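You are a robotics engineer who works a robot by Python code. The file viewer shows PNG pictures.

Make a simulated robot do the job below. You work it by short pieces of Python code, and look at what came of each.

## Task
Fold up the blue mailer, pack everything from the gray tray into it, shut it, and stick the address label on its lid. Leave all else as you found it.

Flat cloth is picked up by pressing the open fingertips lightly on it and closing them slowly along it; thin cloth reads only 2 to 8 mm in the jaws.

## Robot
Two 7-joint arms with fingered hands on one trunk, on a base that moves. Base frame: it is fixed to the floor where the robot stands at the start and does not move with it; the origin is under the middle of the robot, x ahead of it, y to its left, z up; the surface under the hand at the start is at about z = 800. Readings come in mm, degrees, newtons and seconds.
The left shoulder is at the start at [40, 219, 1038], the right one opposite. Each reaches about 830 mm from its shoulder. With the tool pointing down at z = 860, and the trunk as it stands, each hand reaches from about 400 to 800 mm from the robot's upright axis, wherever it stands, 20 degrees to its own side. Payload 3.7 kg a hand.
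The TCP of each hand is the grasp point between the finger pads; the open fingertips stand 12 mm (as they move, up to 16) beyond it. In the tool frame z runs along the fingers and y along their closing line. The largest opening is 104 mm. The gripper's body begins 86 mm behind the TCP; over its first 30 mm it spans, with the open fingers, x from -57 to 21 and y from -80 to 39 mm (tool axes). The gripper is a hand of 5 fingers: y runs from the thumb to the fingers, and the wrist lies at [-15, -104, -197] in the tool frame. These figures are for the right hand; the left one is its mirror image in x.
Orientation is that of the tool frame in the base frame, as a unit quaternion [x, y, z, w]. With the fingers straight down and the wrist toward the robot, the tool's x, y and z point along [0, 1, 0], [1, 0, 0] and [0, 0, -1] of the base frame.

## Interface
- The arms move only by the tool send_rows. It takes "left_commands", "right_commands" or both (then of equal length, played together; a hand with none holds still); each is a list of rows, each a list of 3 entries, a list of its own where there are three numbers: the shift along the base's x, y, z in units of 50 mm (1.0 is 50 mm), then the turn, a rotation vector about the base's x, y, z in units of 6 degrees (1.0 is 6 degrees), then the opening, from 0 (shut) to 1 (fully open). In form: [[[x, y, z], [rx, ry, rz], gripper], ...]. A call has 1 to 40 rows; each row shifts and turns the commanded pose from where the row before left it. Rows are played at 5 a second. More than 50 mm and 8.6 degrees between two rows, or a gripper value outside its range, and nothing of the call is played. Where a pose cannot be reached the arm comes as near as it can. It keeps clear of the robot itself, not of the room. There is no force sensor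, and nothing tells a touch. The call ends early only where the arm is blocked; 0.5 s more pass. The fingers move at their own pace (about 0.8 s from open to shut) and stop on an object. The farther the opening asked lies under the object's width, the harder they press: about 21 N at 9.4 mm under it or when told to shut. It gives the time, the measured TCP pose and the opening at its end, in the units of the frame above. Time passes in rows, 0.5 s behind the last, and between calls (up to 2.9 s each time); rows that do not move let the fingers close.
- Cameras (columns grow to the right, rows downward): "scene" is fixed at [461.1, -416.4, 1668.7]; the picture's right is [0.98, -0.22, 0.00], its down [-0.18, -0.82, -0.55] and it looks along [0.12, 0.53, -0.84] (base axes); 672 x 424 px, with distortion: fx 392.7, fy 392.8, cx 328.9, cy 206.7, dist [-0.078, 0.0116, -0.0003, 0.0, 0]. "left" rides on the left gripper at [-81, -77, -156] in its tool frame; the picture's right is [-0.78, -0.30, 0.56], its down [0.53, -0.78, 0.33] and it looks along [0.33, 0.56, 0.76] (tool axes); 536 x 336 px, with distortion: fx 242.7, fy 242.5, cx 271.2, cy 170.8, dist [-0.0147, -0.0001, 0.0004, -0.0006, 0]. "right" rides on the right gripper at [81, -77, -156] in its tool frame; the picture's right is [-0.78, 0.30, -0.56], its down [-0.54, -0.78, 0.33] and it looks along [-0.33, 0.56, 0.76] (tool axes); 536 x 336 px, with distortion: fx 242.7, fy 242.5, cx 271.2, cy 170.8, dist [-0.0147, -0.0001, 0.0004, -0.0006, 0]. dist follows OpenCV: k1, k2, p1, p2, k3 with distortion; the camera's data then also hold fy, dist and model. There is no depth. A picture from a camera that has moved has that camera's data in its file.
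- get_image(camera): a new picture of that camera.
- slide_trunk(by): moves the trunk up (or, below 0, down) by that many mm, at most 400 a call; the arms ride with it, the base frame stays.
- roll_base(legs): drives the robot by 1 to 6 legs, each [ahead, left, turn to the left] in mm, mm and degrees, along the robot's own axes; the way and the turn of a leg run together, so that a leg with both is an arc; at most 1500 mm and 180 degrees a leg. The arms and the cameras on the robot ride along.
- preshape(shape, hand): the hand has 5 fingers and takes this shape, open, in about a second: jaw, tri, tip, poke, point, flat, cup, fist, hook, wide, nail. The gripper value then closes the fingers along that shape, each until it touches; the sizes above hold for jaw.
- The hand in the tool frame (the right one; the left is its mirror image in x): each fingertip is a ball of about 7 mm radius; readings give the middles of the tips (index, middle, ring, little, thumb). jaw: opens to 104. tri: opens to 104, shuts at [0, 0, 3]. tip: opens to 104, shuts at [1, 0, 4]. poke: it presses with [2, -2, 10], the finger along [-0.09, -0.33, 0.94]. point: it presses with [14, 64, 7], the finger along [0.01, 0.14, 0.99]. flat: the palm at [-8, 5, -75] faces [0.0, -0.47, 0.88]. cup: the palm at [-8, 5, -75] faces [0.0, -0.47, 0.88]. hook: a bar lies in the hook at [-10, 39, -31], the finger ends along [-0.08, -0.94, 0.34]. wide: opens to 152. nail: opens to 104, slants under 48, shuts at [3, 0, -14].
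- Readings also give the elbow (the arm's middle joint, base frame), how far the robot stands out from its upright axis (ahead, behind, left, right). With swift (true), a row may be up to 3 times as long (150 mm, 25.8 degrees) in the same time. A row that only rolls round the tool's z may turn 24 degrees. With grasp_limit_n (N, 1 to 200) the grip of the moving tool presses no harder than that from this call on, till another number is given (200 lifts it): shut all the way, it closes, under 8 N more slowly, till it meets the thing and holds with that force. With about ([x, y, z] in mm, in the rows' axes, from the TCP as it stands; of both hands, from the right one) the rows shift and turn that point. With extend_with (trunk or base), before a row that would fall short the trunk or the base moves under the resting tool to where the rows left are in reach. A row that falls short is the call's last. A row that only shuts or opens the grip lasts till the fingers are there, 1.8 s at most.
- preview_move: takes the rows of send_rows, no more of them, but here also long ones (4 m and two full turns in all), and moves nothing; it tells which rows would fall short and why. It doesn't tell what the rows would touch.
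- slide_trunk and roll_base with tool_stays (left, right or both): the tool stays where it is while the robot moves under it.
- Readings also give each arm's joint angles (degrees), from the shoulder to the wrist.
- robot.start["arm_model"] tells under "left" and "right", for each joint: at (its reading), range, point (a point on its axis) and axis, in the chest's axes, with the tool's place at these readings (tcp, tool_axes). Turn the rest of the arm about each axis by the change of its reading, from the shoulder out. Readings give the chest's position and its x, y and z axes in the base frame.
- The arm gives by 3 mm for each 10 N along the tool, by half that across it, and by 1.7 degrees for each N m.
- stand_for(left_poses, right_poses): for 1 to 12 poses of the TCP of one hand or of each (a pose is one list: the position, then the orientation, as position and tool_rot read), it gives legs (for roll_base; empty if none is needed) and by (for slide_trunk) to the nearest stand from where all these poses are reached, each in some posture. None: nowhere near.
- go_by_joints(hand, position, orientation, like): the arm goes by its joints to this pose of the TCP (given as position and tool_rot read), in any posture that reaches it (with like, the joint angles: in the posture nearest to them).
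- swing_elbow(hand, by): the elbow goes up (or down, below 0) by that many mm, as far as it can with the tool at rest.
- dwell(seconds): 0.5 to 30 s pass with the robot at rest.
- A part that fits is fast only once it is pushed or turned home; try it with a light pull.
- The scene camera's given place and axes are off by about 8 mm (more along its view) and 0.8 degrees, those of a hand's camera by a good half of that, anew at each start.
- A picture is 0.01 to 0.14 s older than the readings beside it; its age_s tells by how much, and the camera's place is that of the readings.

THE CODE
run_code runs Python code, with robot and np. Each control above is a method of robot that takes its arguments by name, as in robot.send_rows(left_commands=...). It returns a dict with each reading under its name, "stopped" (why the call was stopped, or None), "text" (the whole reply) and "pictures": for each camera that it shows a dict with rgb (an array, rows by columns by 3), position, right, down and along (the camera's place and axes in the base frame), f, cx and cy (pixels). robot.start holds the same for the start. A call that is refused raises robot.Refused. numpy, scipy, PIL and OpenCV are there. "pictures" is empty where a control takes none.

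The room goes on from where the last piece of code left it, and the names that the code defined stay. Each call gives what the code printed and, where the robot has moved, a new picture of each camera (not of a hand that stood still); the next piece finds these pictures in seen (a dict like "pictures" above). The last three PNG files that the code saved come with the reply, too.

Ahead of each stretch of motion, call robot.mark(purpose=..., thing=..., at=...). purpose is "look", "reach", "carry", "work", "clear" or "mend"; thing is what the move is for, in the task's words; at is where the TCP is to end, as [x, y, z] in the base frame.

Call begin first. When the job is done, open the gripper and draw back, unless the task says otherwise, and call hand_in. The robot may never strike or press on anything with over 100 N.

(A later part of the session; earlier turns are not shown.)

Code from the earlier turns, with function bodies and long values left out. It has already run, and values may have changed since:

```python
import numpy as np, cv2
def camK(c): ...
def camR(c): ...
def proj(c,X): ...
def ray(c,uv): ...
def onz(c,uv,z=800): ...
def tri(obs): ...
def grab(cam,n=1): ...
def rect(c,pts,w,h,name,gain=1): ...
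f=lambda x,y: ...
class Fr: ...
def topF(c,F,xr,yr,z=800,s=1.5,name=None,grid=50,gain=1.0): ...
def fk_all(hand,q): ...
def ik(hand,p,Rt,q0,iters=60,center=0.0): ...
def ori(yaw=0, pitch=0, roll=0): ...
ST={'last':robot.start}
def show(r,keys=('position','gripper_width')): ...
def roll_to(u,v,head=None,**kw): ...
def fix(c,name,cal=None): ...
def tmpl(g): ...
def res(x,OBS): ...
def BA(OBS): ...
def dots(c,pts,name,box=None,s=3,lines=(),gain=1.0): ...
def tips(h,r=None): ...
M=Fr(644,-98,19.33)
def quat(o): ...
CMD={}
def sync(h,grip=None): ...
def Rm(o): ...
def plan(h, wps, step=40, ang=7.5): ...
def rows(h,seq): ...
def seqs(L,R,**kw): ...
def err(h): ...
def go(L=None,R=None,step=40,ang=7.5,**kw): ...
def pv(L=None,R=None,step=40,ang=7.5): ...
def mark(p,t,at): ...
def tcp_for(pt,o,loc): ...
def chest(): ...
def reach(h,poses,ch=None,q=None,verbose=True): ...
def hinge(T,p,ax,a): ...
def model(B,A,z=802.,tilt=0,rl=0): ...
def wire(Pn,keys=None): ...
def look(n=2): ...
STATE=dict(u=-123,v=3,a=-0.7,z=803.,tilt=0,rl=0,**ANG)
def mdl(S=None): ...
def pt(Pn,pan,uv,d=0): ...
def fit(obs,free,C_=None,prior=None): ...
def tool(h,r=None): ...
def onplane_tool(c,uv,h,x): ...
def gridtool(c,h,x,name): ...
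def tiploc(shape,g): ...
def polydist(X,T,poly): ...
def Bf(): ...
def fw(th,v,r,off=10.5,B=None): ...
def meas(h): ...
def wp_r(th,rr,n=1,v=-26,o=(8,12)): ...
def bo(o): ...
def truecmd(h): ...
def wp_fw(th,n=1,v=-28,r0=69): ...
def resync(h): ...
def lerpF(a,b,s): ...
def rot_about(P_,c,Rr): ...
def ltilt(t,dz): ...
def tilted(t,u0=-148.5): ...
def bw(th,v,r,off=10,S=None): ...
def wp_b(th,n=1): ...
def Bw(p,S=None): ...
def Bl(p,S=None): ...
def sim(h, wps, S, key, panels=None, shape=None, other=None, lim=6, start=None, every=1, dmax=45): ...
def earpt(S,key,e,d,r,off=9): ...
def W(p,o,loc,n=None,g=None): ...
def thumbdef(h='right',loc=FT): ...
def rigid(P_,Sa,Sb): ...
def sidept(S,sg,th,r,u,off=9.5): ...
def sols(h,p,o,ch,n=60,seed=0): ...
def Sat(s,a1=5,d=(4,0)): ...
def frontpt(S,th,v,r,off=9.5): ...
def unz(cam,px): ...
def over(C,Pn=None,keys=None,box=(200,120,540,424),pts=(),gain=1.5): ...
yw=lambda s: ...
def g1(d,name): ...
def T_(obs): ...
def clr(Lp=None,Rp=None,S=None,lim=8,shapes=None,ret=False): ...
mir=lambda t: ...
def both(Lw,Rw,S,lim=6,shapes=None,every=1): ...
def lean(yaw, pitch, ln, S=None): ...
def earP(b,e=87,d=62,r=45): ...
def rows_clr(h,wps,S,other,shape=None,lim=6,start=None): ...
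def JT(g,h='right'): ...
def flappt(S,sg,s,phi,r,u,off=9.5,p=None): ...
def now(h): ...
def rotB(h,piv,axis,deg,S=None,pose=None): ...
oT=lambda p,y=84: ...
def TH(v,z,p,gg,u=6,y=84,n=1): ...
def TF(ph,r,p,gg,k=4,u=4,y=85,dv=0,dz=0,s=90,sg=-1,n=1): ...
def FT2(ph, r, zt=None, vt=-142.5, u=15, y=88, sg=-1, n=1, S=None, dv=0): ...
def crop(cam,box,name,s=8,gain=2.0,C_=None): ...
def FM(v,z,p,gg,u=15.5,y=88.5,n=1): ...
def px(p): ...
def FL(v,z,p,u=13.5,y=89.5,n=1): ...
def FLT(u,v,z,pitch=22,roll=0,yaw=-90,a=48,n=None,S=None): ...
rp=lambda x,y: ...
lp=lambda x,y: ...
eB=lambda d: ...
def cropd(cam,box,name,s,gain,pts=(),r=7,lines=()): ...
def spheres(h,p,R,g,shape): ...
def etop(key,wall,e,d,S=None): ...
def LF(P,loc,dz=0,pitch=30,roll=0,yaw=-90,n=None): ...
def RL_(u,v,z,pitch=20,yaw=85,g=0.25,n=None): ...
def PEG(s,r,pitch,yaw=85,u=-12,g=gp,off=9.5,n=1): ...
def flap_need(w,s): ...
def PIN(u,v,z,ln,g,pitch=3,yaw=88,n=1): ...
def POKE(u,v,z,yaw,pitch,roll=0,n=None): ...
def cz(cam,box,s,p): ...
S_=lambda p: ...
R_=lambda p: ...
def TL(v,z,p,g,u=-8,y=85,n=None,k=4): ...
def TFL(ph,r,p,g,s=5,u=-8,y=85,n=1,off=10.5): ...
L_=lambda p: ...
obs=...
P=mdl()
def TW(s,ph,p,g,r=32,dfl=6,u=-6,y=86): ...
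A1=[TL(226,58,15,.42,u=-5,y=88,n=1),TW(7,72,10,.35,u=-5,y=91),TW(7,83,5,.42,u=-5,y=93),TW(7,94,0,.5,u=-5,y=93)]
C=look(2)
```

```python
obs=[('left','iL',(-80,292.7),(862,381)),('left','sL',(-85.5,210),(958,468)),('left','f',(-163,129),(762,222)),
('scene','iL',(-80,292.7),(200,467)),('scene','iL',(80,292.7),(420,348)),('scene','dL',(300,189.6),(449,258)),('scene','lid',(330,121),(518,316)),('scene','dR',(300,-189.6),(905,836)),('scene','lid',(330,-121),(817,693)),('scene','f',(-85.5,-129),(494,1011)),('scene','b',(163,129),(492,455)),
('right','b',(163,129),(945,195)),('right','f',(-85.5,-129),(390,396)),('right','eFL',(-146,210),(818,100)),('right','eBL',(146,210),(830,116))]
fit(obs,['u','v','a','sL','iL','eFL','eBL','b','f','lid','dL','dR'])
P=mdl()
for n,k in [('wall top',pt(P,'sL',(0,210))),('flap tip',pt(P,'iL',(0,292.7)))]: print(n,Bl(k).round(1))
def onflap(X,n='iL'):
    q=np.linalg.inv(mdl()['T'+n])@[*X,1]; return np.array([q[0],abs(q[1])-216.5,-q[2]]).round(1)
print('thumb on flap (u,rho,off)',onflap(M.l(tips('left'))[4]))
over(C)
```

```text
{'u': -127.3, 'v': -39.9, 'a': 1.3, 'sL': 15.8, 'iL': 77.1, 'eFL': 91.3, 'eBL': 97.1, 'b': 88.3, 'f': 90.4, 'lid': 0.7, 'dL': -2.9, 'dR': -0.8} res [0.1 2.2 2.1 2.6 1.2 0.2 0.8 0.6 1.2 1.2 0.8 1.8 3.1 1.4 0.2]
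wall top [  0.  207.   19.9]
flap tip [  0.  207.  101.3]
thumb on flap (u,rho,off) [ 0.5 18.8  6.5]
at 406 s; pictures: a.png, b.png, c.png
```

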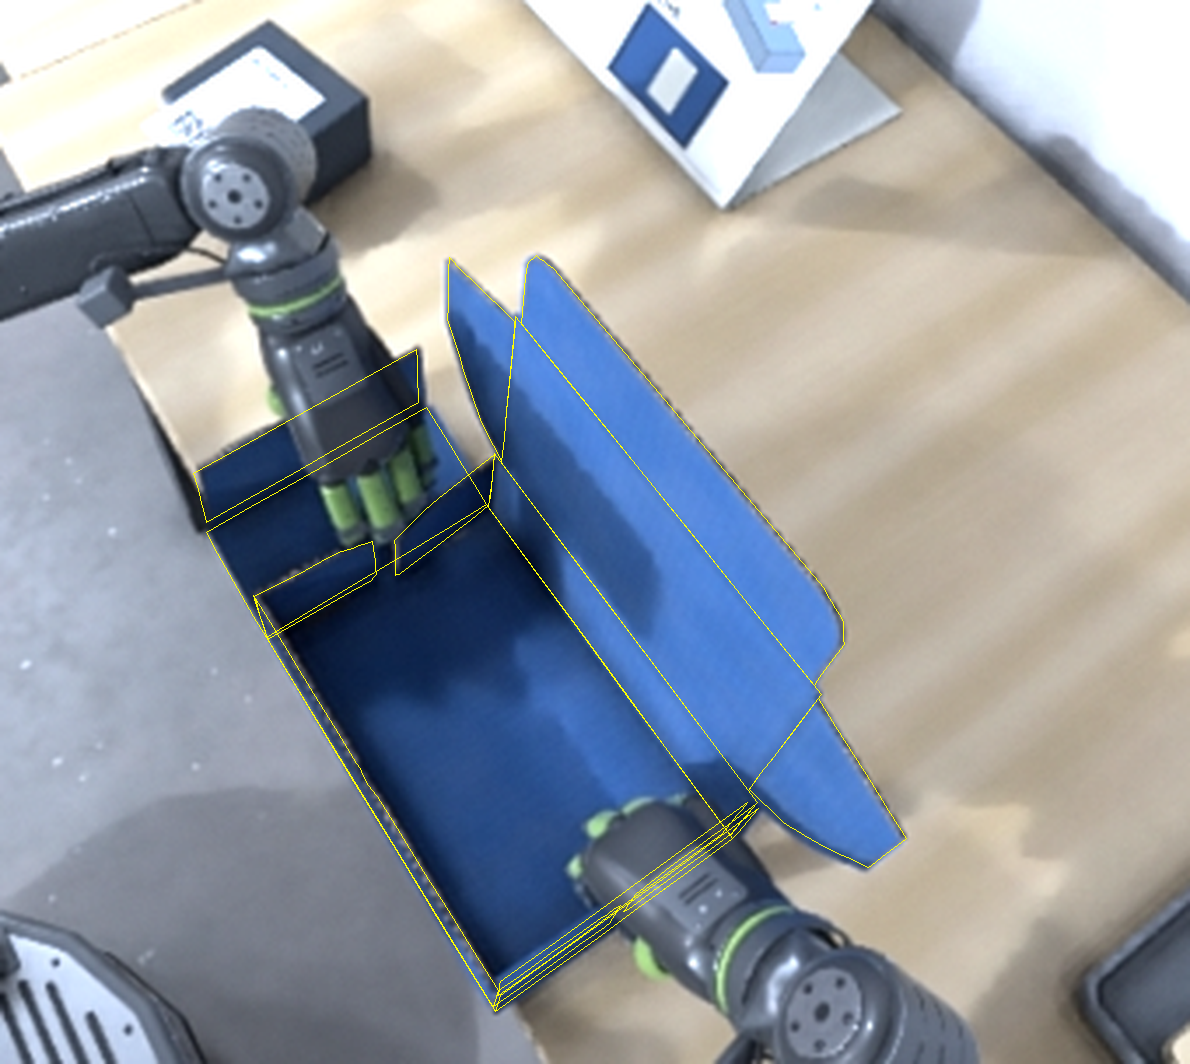

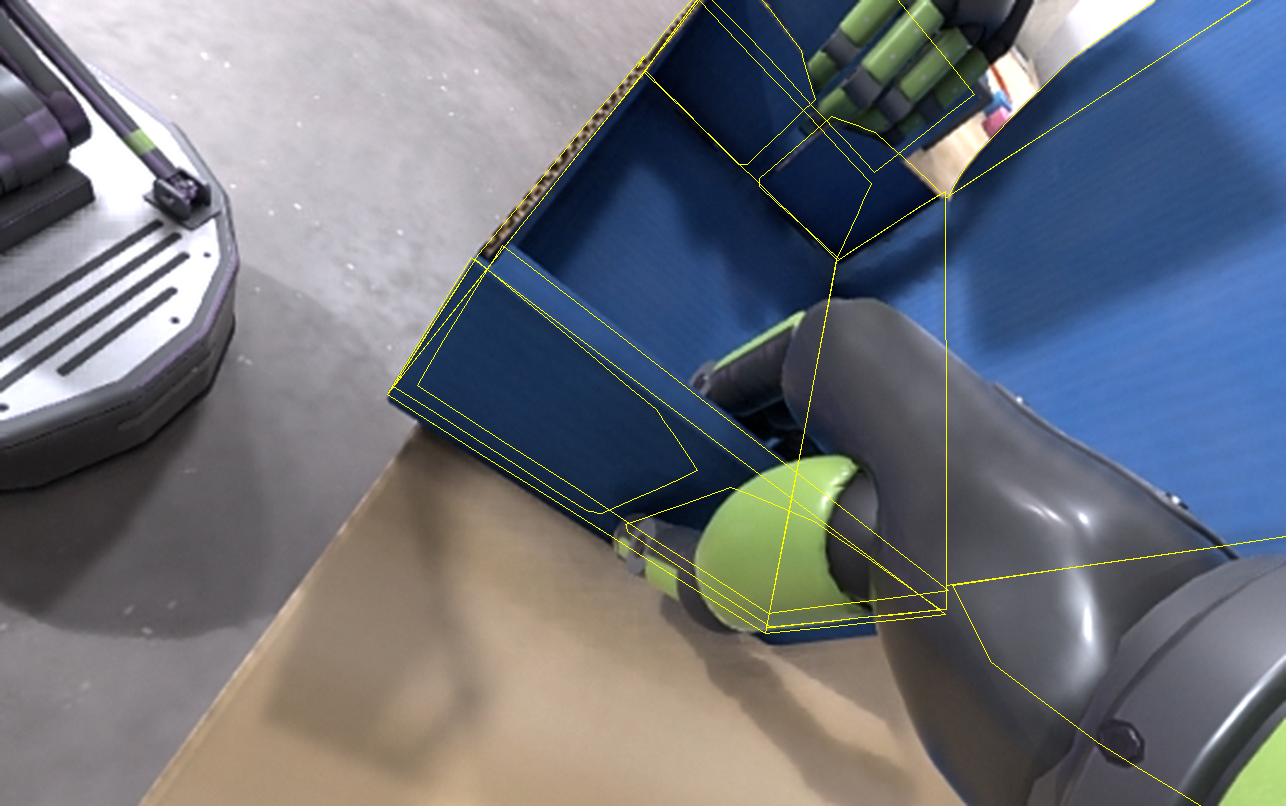

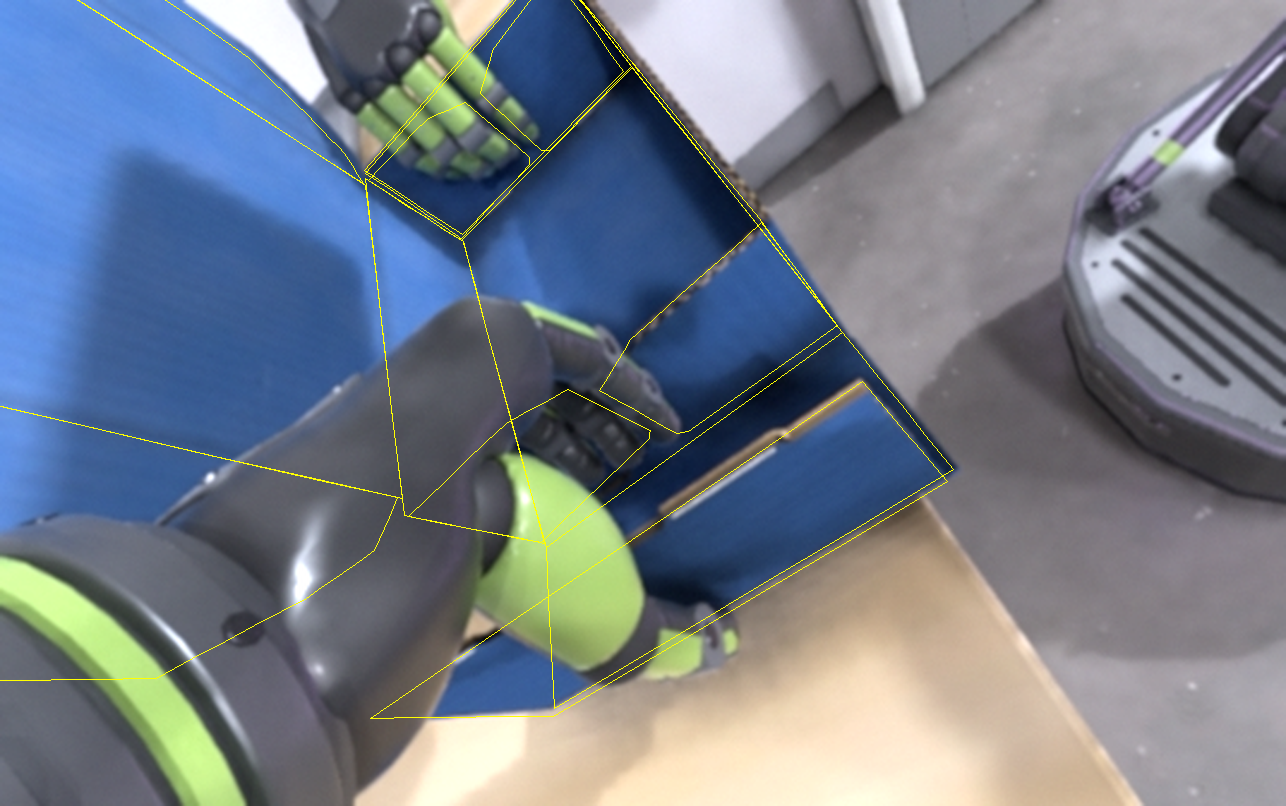

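```python
thl=np.array(ST['last']['left_fingertips'][4]); print(thl)
def TWl(s,ph,r,p,g=.5,u=-1,y=92,off=7.5): return W(flappt(STATE,1,s,ph,r,u,off),(STATE['a']-y,p),thl,1,g)
A2=[TWl(26,77,19,-5),TWl(38,76,21,-9),TWl(52,74,24,-9)]
A3=[W(Bw([-2,200,112]),(STATE['a']-91,-2),thl,1,.5),W(Bw([-4,222,142]),(STATE['a']-89,8),thl,1,.5),TL(240,150,22,.4,u=-8,y=87),TL(268,128,38,.25,u=-12,y=85)]
for w,(s,ph) in zip(A2+A3,[(26,77),(38,76),(52,74),(42,52),(38,45),(38,45),(38,45)]):
    T=np.array([Bl(w[0]+Rm(w[1])@t) for t in JT(w[2],'left')]); print(T[[0,1,2,4]].round().tolist())
    print('   ',[x for x in clr(w[:3],CMD['right'],dict(STATE,sL=s,iL=ph),10,None,True) if x.startswith('l:')])
P=mdl(dict(STATE,sL=52,iL=74)); print(Bl(P['iL']).round(1)); print(Bl(mdl()['dL']).round(1))
```

```text
[  0.8 -40.2   2.9]
[[-10.0, 135.0, 52.0], [7.0, 135.0, 52.0], [23.0, 133.0, 55.0], [-2.0, 202.0, 59.0]]
    ['l:eFL index-6,middle3', 'l:eBL middle-4,ring-7,little-2', 'l:iL thenar-9,thumbP-5,thumb-8']
[[-10.0, 121.0, 63.0], [7.0, 121.0, 63.0], [23.0, 119.0, 67.0], [-2.0, 187.0, 75.0]]
    ['l:eFL index-1,middle6', 'l:eBL index10,middle-6,ring-5,little5', 'l:iL thenar-2,thumbP1,thumb-8']
[[-10.0, 100.0, 79.0], [7.0, 99.0, 78.0], [23.0, 97.0, 82.0], [-2.0, 166.0, 90.0]]
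    ['l:iL thenar9,thumbP6,thumb-8']
[[-10.0, 127.0, 109.0], [7.0, 127.0, 108.0], [23.0, 125.0, 112.0], [-3.0, 194.0, 112.0]]
    ['l:iL thumbP1,thumb-5']
[[-10.0, 149.0, 152.0], [7.0, 150.0, 151.0], [24.0, 149.0, 155.0], [-5.0, 216.0, 143.0]]
    ['l:iL thumb10']
[[-11.0, 187.0, 170.0], [6.0, 188.0, 170.0], [22.0, 189.0, 174.0], [-8.0, 240.0, 150.0]]
    []
[[-15.0, 235.0, 152.0], [2.0, 236.0, 152.0], [18.0, 239.0, 156.0], [-12.0, 268.0, 128.0]]
    []
[[-82.  179.9  66.9]
 [ 82.  179.9  66.9]
 [ 80.  135.2 128.5]
 [-80.  135.2 128.5]]
[[ 87.8 121.   78. ]
 [ 90.7 121.  236.9]
 [ 93.7 189.5 212.9]
 [ 92.6 189.5 148.9]
 [ 90.7 165.9 112.9]
 [ 89.3 146.   88.9]]
at 406 s; pictures: none, as the robot has not moved
```

```python
mark('work','left side wall of the mailer',A2[-1][0])
r=go(L=A2+A3)
STATE.update(sL=38,iL=45,eFL=88,eBL=88)
C=look(2); over(C); print(Bl(M.l(tips('left'))).round(1))
```

```text
t 409.5 stopped None base [-3.9, -332.2, 18.8] chest [-1.2, -330.7, 1035.6]
  left M [-142.3  215.5  944.6] w 26.3 jaw q [59, 39, -21, 65, 117, -91, -63]
  right M [-121.8 -169.6  832. ] w 9.4 jaw q [74, 30, -56, 60, 102, -89, -68]
  err left [ 1.2  2.5 -1. ] [0.1 0.2 0.1] tips [[-145.8, 196.9, 953.6], [-129.3, 198.8, 953.8], [-143.4, 229.5, 928.8]]
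[[-13.4 237.2 151.1]
 [  3.1 238.7 151.3]
 [ 19.4 242.3 153.7]
 [ 34.5 248.8 165.7]
 [-10.3 269.7 126.3]]
at 410 s; pictures: scene, left, a.png, b.png, c.png
```

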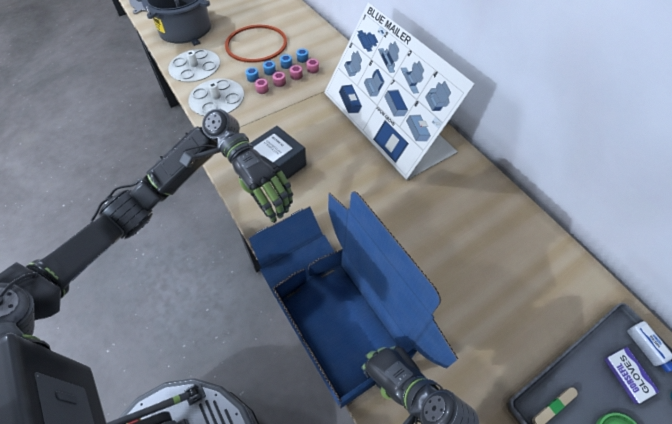

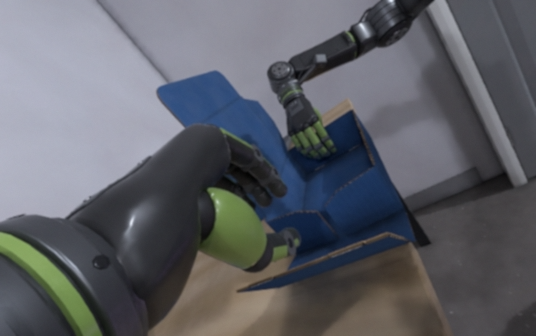

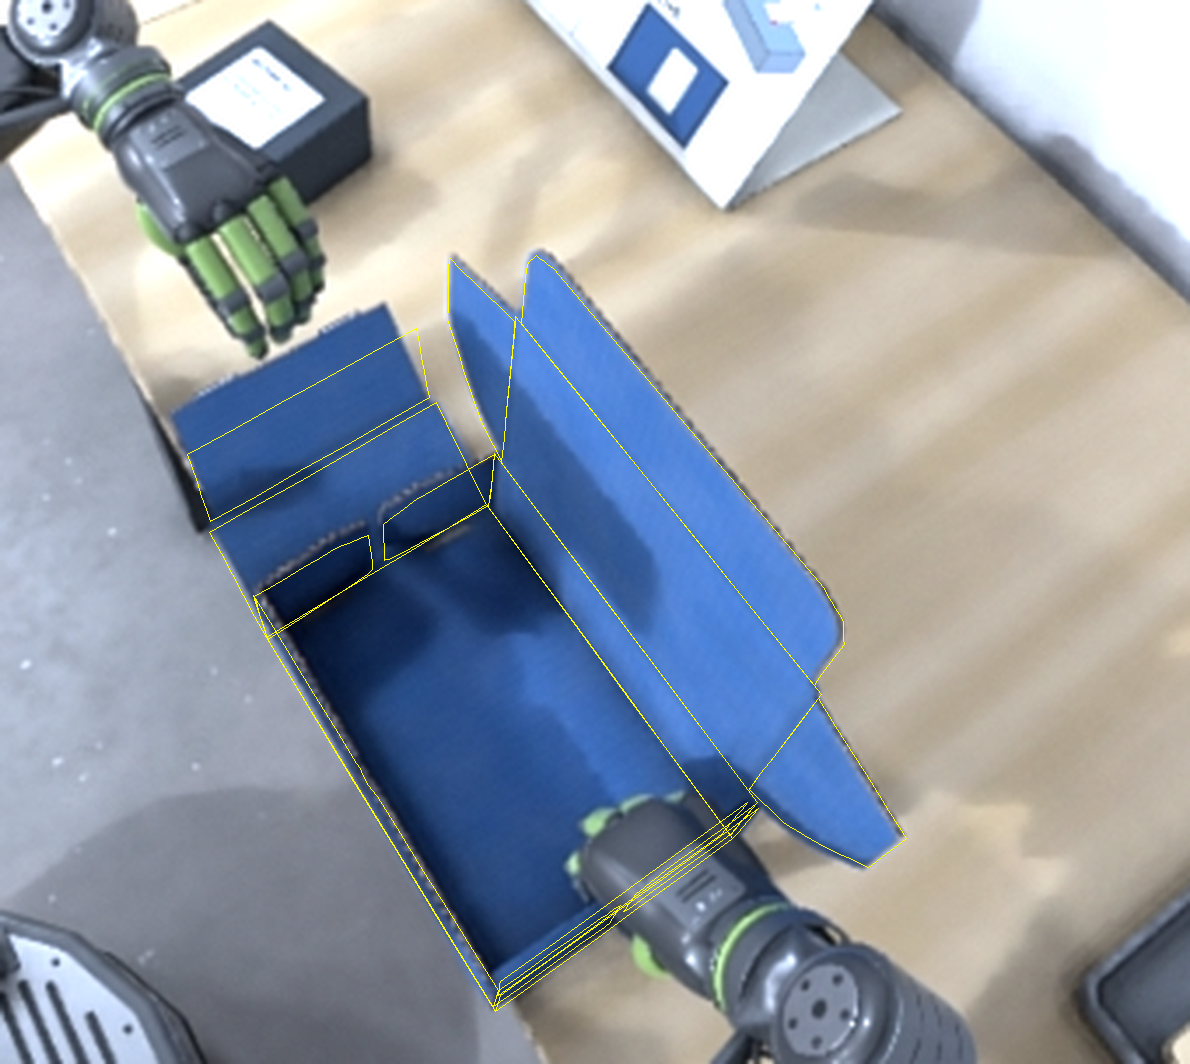

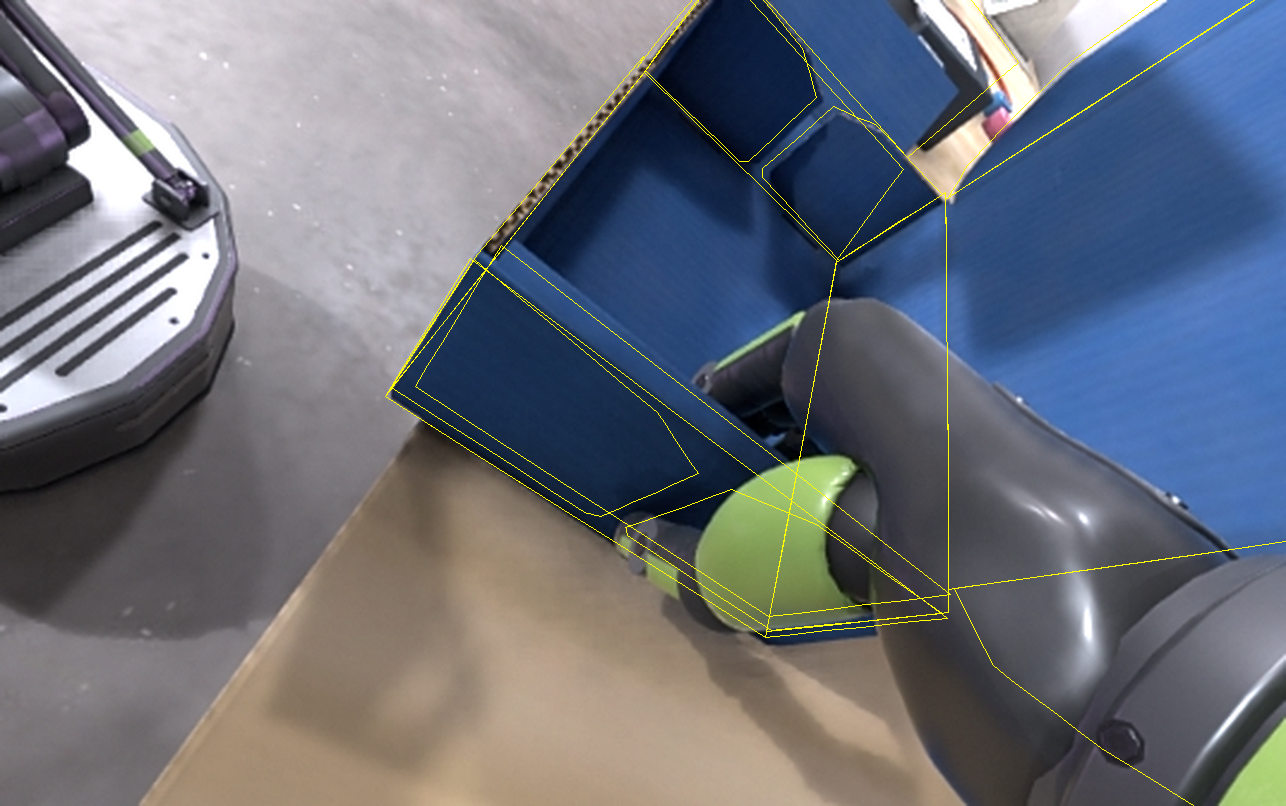

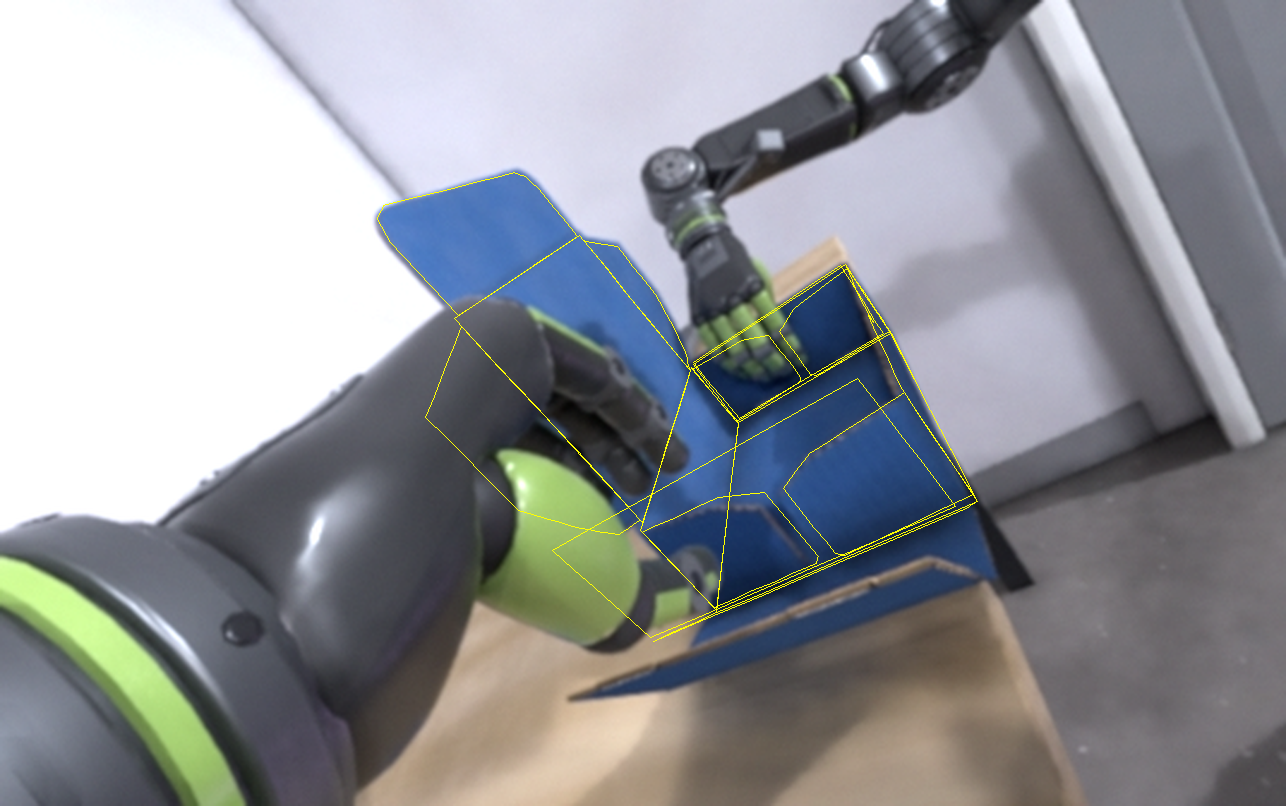

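```python
obs=[('left','iL',(-80,292.7),(933,560)),('left','iL',(80,292.7),(570,698)),('left','sL',(-85.5,210),(997,578)),('left','f',(-163,129),(900,397)),('left','eBL',(146,210),(762,508)),('left','f',(-163,-129),(845,264)),
('scene','iL',(-80,292.7),(171,412)),('scene','iL',(80,292.7),(386,304)),('scene','dL',(300,189.6),(452,255)),('scene','lid',(330,121),(520,314)),('scene','dR',(300,-189.6),(903,833)),('scene','lid',(330,-121),(817,693)),('scene','f',(-85.5,-129),(496,1008)),('scene','b',(163,129),(494,455)),
('scene','eFL',(-146,210),(362,521)),('scene','eBL',(146,210),(377,512)),('scene','f',(-163,129),(259,592)),
('right','b',(163,129),(945,200)),('right','f',(-85.5,-129),(392,393)),('right','eFL',(-146,210),(817,100)),('right','eBL',(146,210),(838,110)),('right','iL',(80,292.7),(958,95))]
fit(obs,['u','v','a','sL','iL','eFL','eBL','b','f','lid','dL','dR'])
P=mdl()
for n,k in [('wall top',pt(P,'sL',(0,210))),('flap tip',pt(P,'iL',(0,292.7)))]: print(n,Bl(k).round(1))
crop('left',(260,150,430,300),'a.png',7,2.0)
crop('scene',(240,190,360,310),'b.png',9,1.8)
```

```text
{'u': -124.8, 'v': -40.0, 'a': 0.5, 'sL': 16.0, 'iL': 38.3, 'eFL': 82.4, 'eBL': 81.1, 'b': 90.1, 'f': 90.5, 'lid': -1.3, 'dL': -2.2, 'dR': -1.9} res [0.5 0.5 0.5 2.8 0.3 1.2 2.2 0.5 0.7 0.5 2.5 1.7 1.3 1.1 1.5 0.6 0.5 2.3
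 1.5 2.7 1.9 2.7]
wall top [ -0.  207.   20.2]
flap tip [ -0.  256.8  85.8]
at 410 s; pictures: a.png, b.png
```

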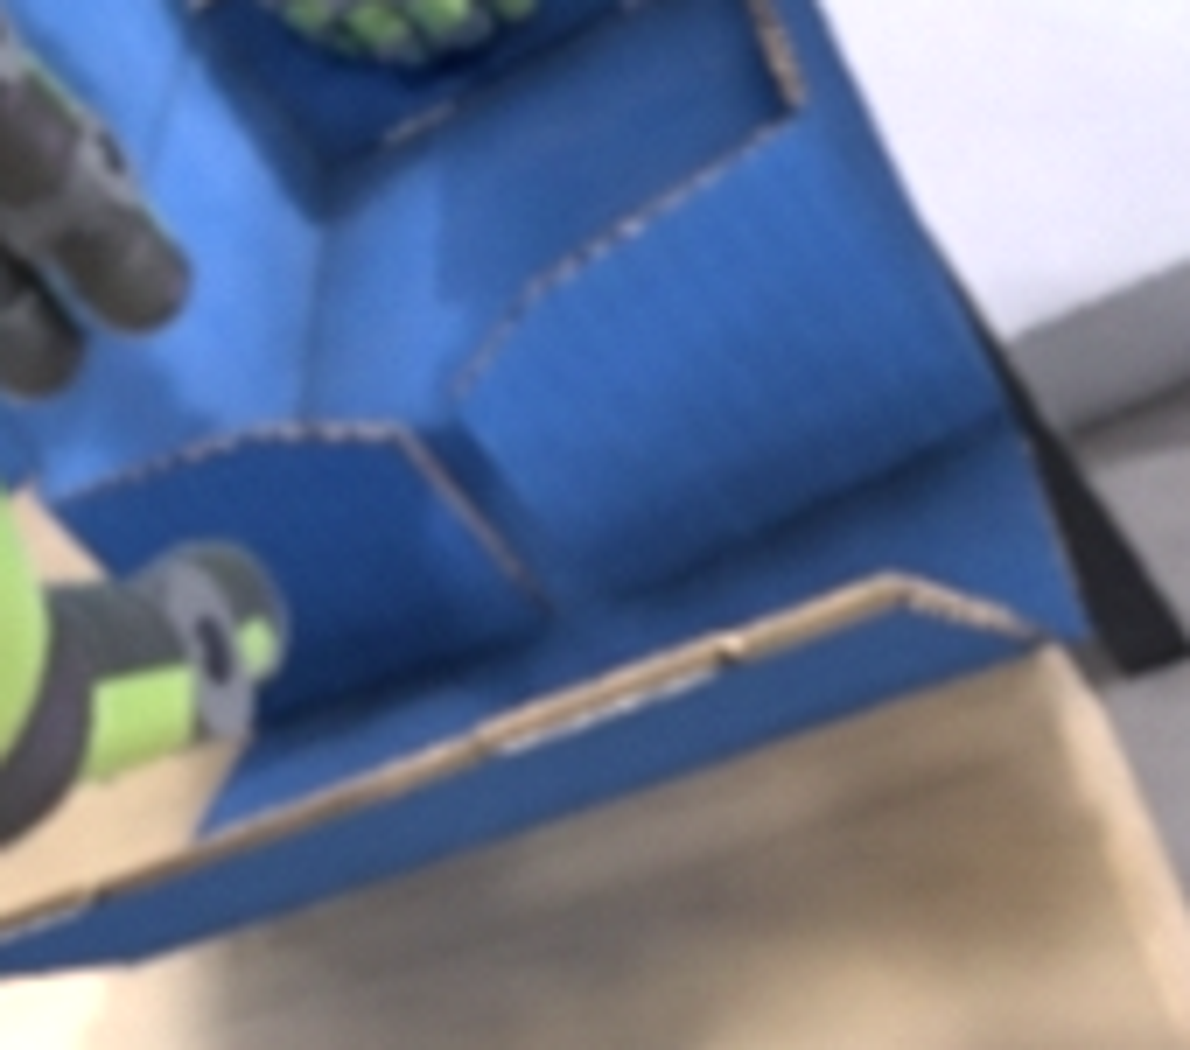

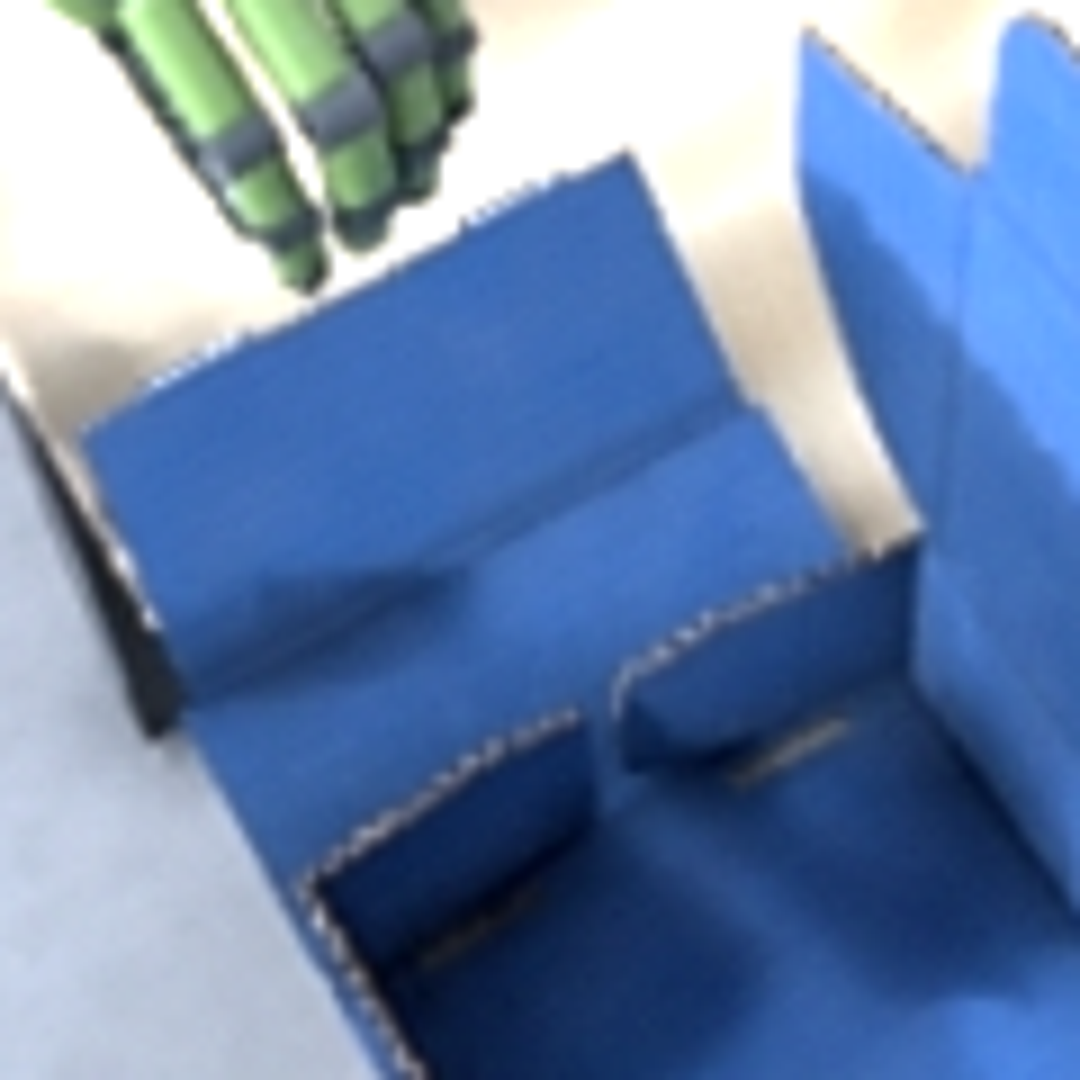

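```python
def FL(v,z,p,g=.25,u=-2,y=82,n=1): return W(Bw([u,v,z]),(STATE['a']-y,p),JT(g,'left')[1],n,g)
A4=[FL(272,118,42,y=81),FL(276,82,42,y=80),FL(262,62,42,y=80),FL(240,60,42,y=81),FL(222,61,42,y=82),FL(204,64,42,y=83)]
o=reach('left',[(w[0],w[1]) for w in A4[1:3]])
S=sim('left',A4,STATE,'iL',shape='jaw',other=CMD['right'],lim=10)
```

```text
left [-143, 251, 874] (-79.4743821557245, 42) [48, 39, -14, 61, 117, -91, -73] ok 0 0 elb [-447, 406, 882] wr [-167, 460, 951]
left [-143, 237, 854] (-79.4743821557245, 42) [45, 36, -11, 62, 114, -90, -74] ok 0 0 elb [-449, 396, 867] wr [-167, 446, 931]
0 iL 38 iL thumb d29 [-18, 328, -9] | 
1 iL 38 iL index d27 [-19, 326, 9] | 
2 iL 38 iL index d7 [-19, 299, -15] | 
3 iL 42 iL middle d1 [-2, 297, -11] | l:DISP 24 wrist
4 iL 58 iL middle d0 [-2, 290, -12] | l:DISP 23 wrist
5 iL 77 iL index d1 [-19, 252, -11] | l:DISP 25 wrist
6 iL 101 iL index d0 [-19, 254, -11] | l:DISP 27 wrist
at 410 s; pictures: none, as the robot has not moved
```

```python
mark('work','left side flap of the mailer',A4[-1][0])
r=go(L=A4)
STATE.update(sL=24,iL=80)
C=look(2); over(C); print(Bl(M.l(tips('left'))).round(1))
```

```text
t 411.4 stopped None base [-3.9, -332.2, 18.8] chest [-2.0, -331.0, 1036.9]
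  left M [-139.8  178.3  857.1] w 26.0 jaw q [47, 34, -19, 66, 116, -84, -72]
  right M [-123.  -170.9  831.9] w 9.4 jaw q [74, 30, -56, 59, 102, -89, -68]
  err left [ 2.1 -1.6  1. ] [ 0.3 -0.  -0.1] tips [[-144.6, 163.9, 866.2], [-126.6, 162.5, 867.5], [-140.9, 191.3, 840.4]]
[[-1.800e+01  2.040e+02  6.370e+01]
 [ 1.000e-01  2.025e+02  6.500e+01]
 [ 1.610e+01  2.068e+02  6.740e+01]
 [ 3.020e+01  2.154e+02  7.860e+01]
 [-1.400e+01  2.314e+02  3.790e+01]]
at 411 s; pictures: scene, left, a.png, b.png, c.png
```

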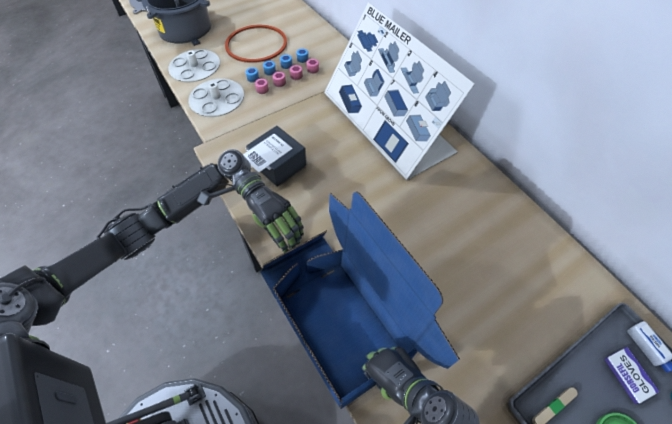

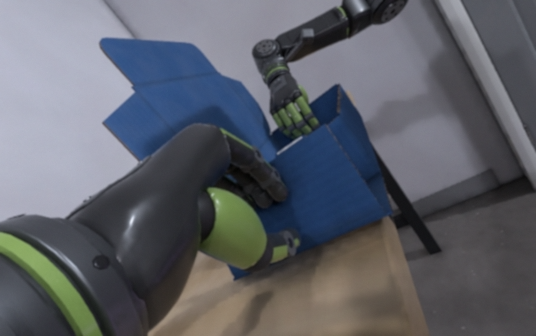

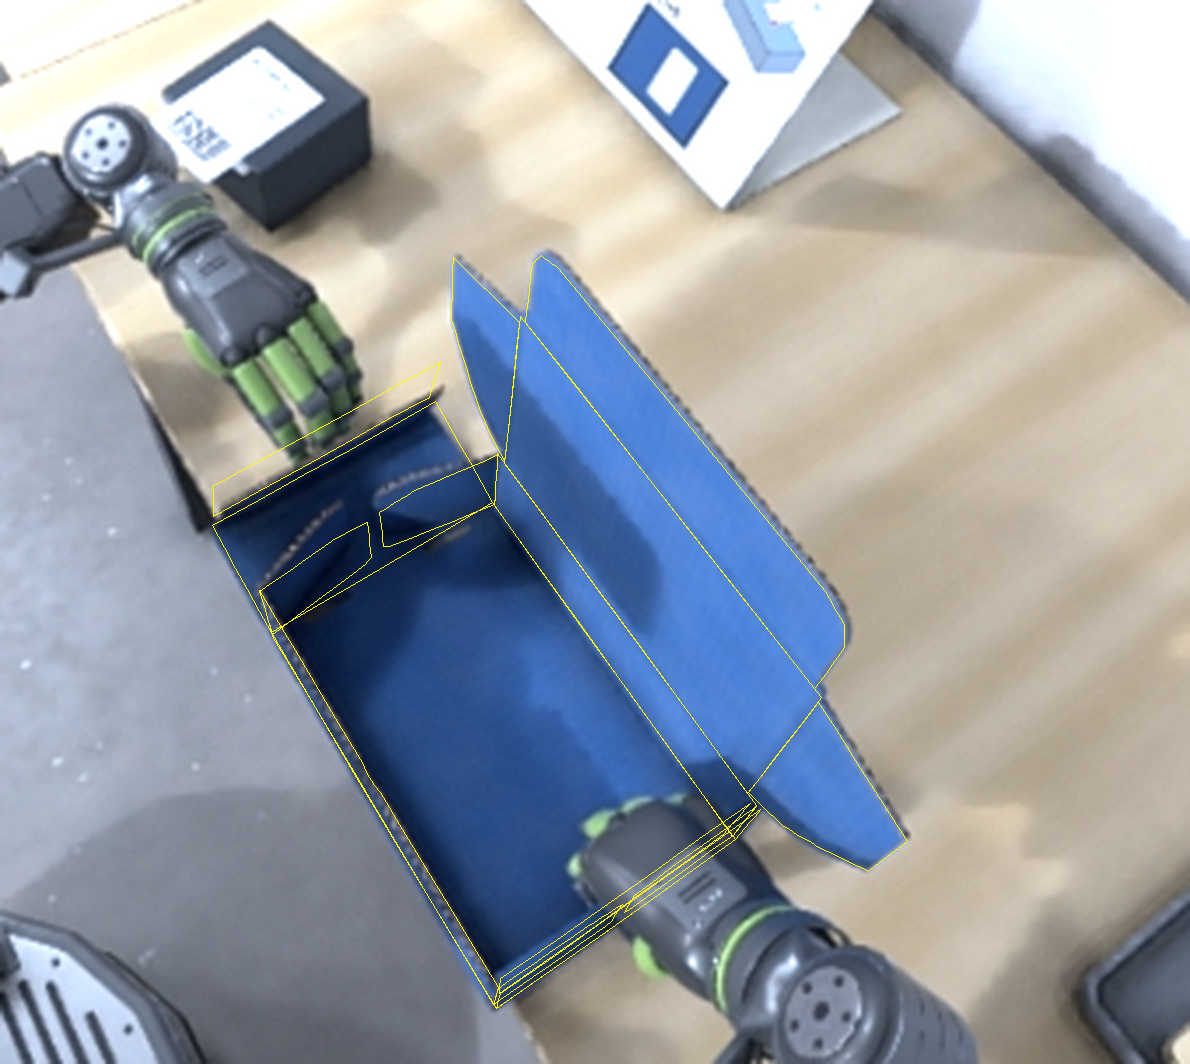

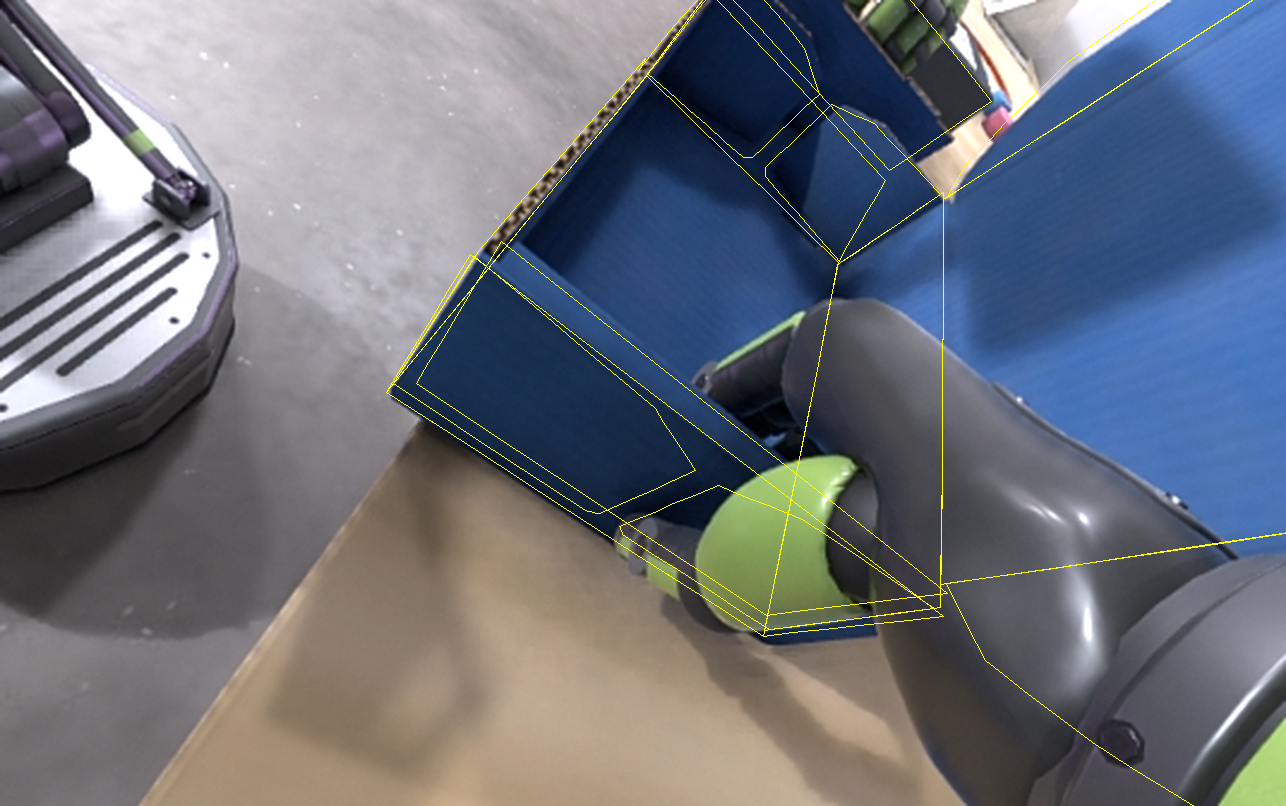

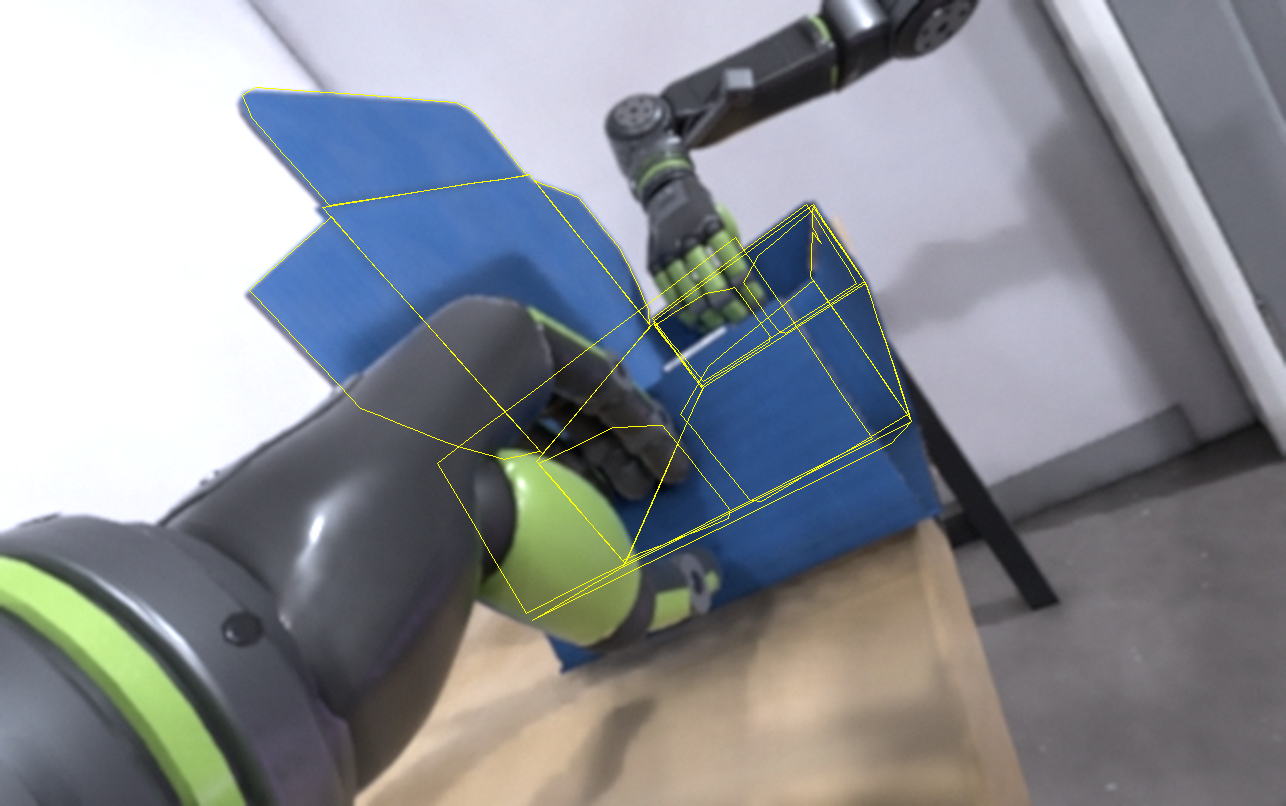

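```python
obs=[('left','iL',(-80,292.7),(782,293)),('left','sL',(-85.5,210),(940,510)),('left','sL',(85.5,210),(562,670)),('left','f',(-163,-129),(812,202)),('left','dL',(300,189.6),(248,293)),('left','lid',(330,121),(317,210)),
('scene','iL',(80,292.7),(442,388)),('scene','dL',(300,189.6),(457,256)),('scene','lid',(330,121),(526,318)),('scene','dR',(300,-189.6),(908,834)),('scene','lid',(330,-121),(823,688)),('scene','f',(-85.5,-129),(496,1008)),('scene','b',(163,129),(497,455)),
('scene','eFL',(-146,210),(340,503)),('scene','eBL',(146,210),(373,497)),('scene','f',(-163,129),(259,592)),
('right','b',(163,129),(945,198)),('right','f',(-85.5,-129),(389,393)),('right','iL',(80,292.7),(953,138))]
STATE.update(sL=3,iL=112,eFL=65,eBL=72)
fit(obs,['u','v','a','sL','iL','eFL','eBL','b','f','lid','dL','dR'])
P=mdl()
for n,k in [('wall top',pt(P,'sL',(0,210))),('flap tip',pt(P,'iL',(0,292.7)))]: print(n,Bl(k).round(1))
for t in M.l(tips('left')): print(onflap(t))
print(np.array(ST['last']['left_fingertips']).round(1).tolist())
```

```text
{'u': -124.4, 'v': -40.7, 'a': 0.8, 'sL': 5.8, 'iL': 105.7, 'eFL': 66.8, 'eBL': 73.5, 'b': 89.2, 'f': 89.7, 'lid': -1.0, 'dL': -2.0, 'dR': -0.2} res [4.3 2.3 1.4 1.5 0.4 1.  0.3 0.2 1.3 1.6 2.1 0.8 0.9 0.4 0.7 0.4 1.9 1.5
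 2.6]
wall top [ -0.  209.6   6.5]
flap tip [  0.  185.   82.9]
[-17.4  51.1  11.3]
[ 0.6 52.9 10.3]
[16.7 53.5 15.1]
[30.8 60.9 27.1]
[-13.3  17.1  27.3]
[[-6.7, 16.3, 2.3], [11.0, 19.9, 3.8], [27.5, 19.7, 0.5], [42.5, 22.1, -12.4], [0.5, -20.8, 3.8]]
at 411 s; pictures: none, as the robot has not moved
```

```python
def FW(s,ph,r,p,g=.25,u=0,y=85,off=8,n=1): return W(flappt(STATE,1,s,ph,r,u,off),(STATE['a']-y,p),JT(g,'left')[1],n,g)
seq=[(5,120,52,35),(5,132,51,28),(7,142,51,22),(12,143,52,18),(18,142,53,14)]
A5=[FW(*x) for x in seq]
for w,x in zip(A5,seq):
    T=np.array([Bl(w[0]+Rm(w[1])@t) for t in JT(w[2],'left')]); S=dict(STATE,sL=x[0],iL=x[1],eFL=88,eBL=88); print(T[[1,4]].round().tolist(),'tip',Bl(pt(mdl(S),'iL',(0,292.7))).round(),[x for x in clr(w[:3],CMD['right'],S,10,None,True) if x.startswith('l:')])
mark('work','left side flap of the mailer',A5[-1][0])
r=go(L=A5)
STATE.update(sL=16,iL=140,eFL=86,eBL=86)
C=look(2); over(C); print(Bl(M.l(tips('left'))).round(1))
```

```text
[[-0.0, 189.0, 58.0], [-14.0, 222.0, 36.0]] tip [ -0. 169.  74.] ['l:iL index-3,middle-2,ring2']
[[-0.0, 180.0, 52.0], [-14.0, 216.0, 34.0]] tip [  0. 156.  63.] ['l:iL index-3,middle-3,ring2,thumb9']
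[[0.0, 171.0, 48.0], [-14.0, 209.0, 33.0]] tip [  0. 145.  54.] ['l:iL index-3,middle-3,ring2,thumb5']
[[0.0, 165.0, 51.0], [-14.0, 204.0, 39.0]] tip [  0. 140.  53.] ['l:iL index-3,middle-3,ring2,thumb3']
[[0.0, 159.0, 55.0], [-14.0, 198.0, 46.0]] tip [  0. 135.  55.] ['l:iL index-3,middle-3,ring2,thumb3']
t 412.9 stopped None base [-3.9, -332.2, 18.8] chest [-1.7, -331.0, 1035.3]
  left M [-137.6  135.   856.3] w 26.9 jaw q [61, 32, -37, 73, 97, -86, -55]
  right M [-123.  -170.6  831.9] w 8.6 jaw q [74, 30, -56, 60, 102, -89, -68]
  err left [ 2.1 -2.6 -0.1] [-0.1  0.1 -0.1] tips [[-141.6, 112.8, 857.5], [-124.8, 114.9, 857.7], [-139.0, 154.2, 847.5]]
[[-15.  153.7  55. ]
 [  1.8 155.6  55.2]
 [ 18.3 159.1  58.1]
 [ 33.2 161.2  71.2]
 [-11.9 195.1  45. ]]
at 413 s; pictures: scene, left, a.png, b.png, c.png
```

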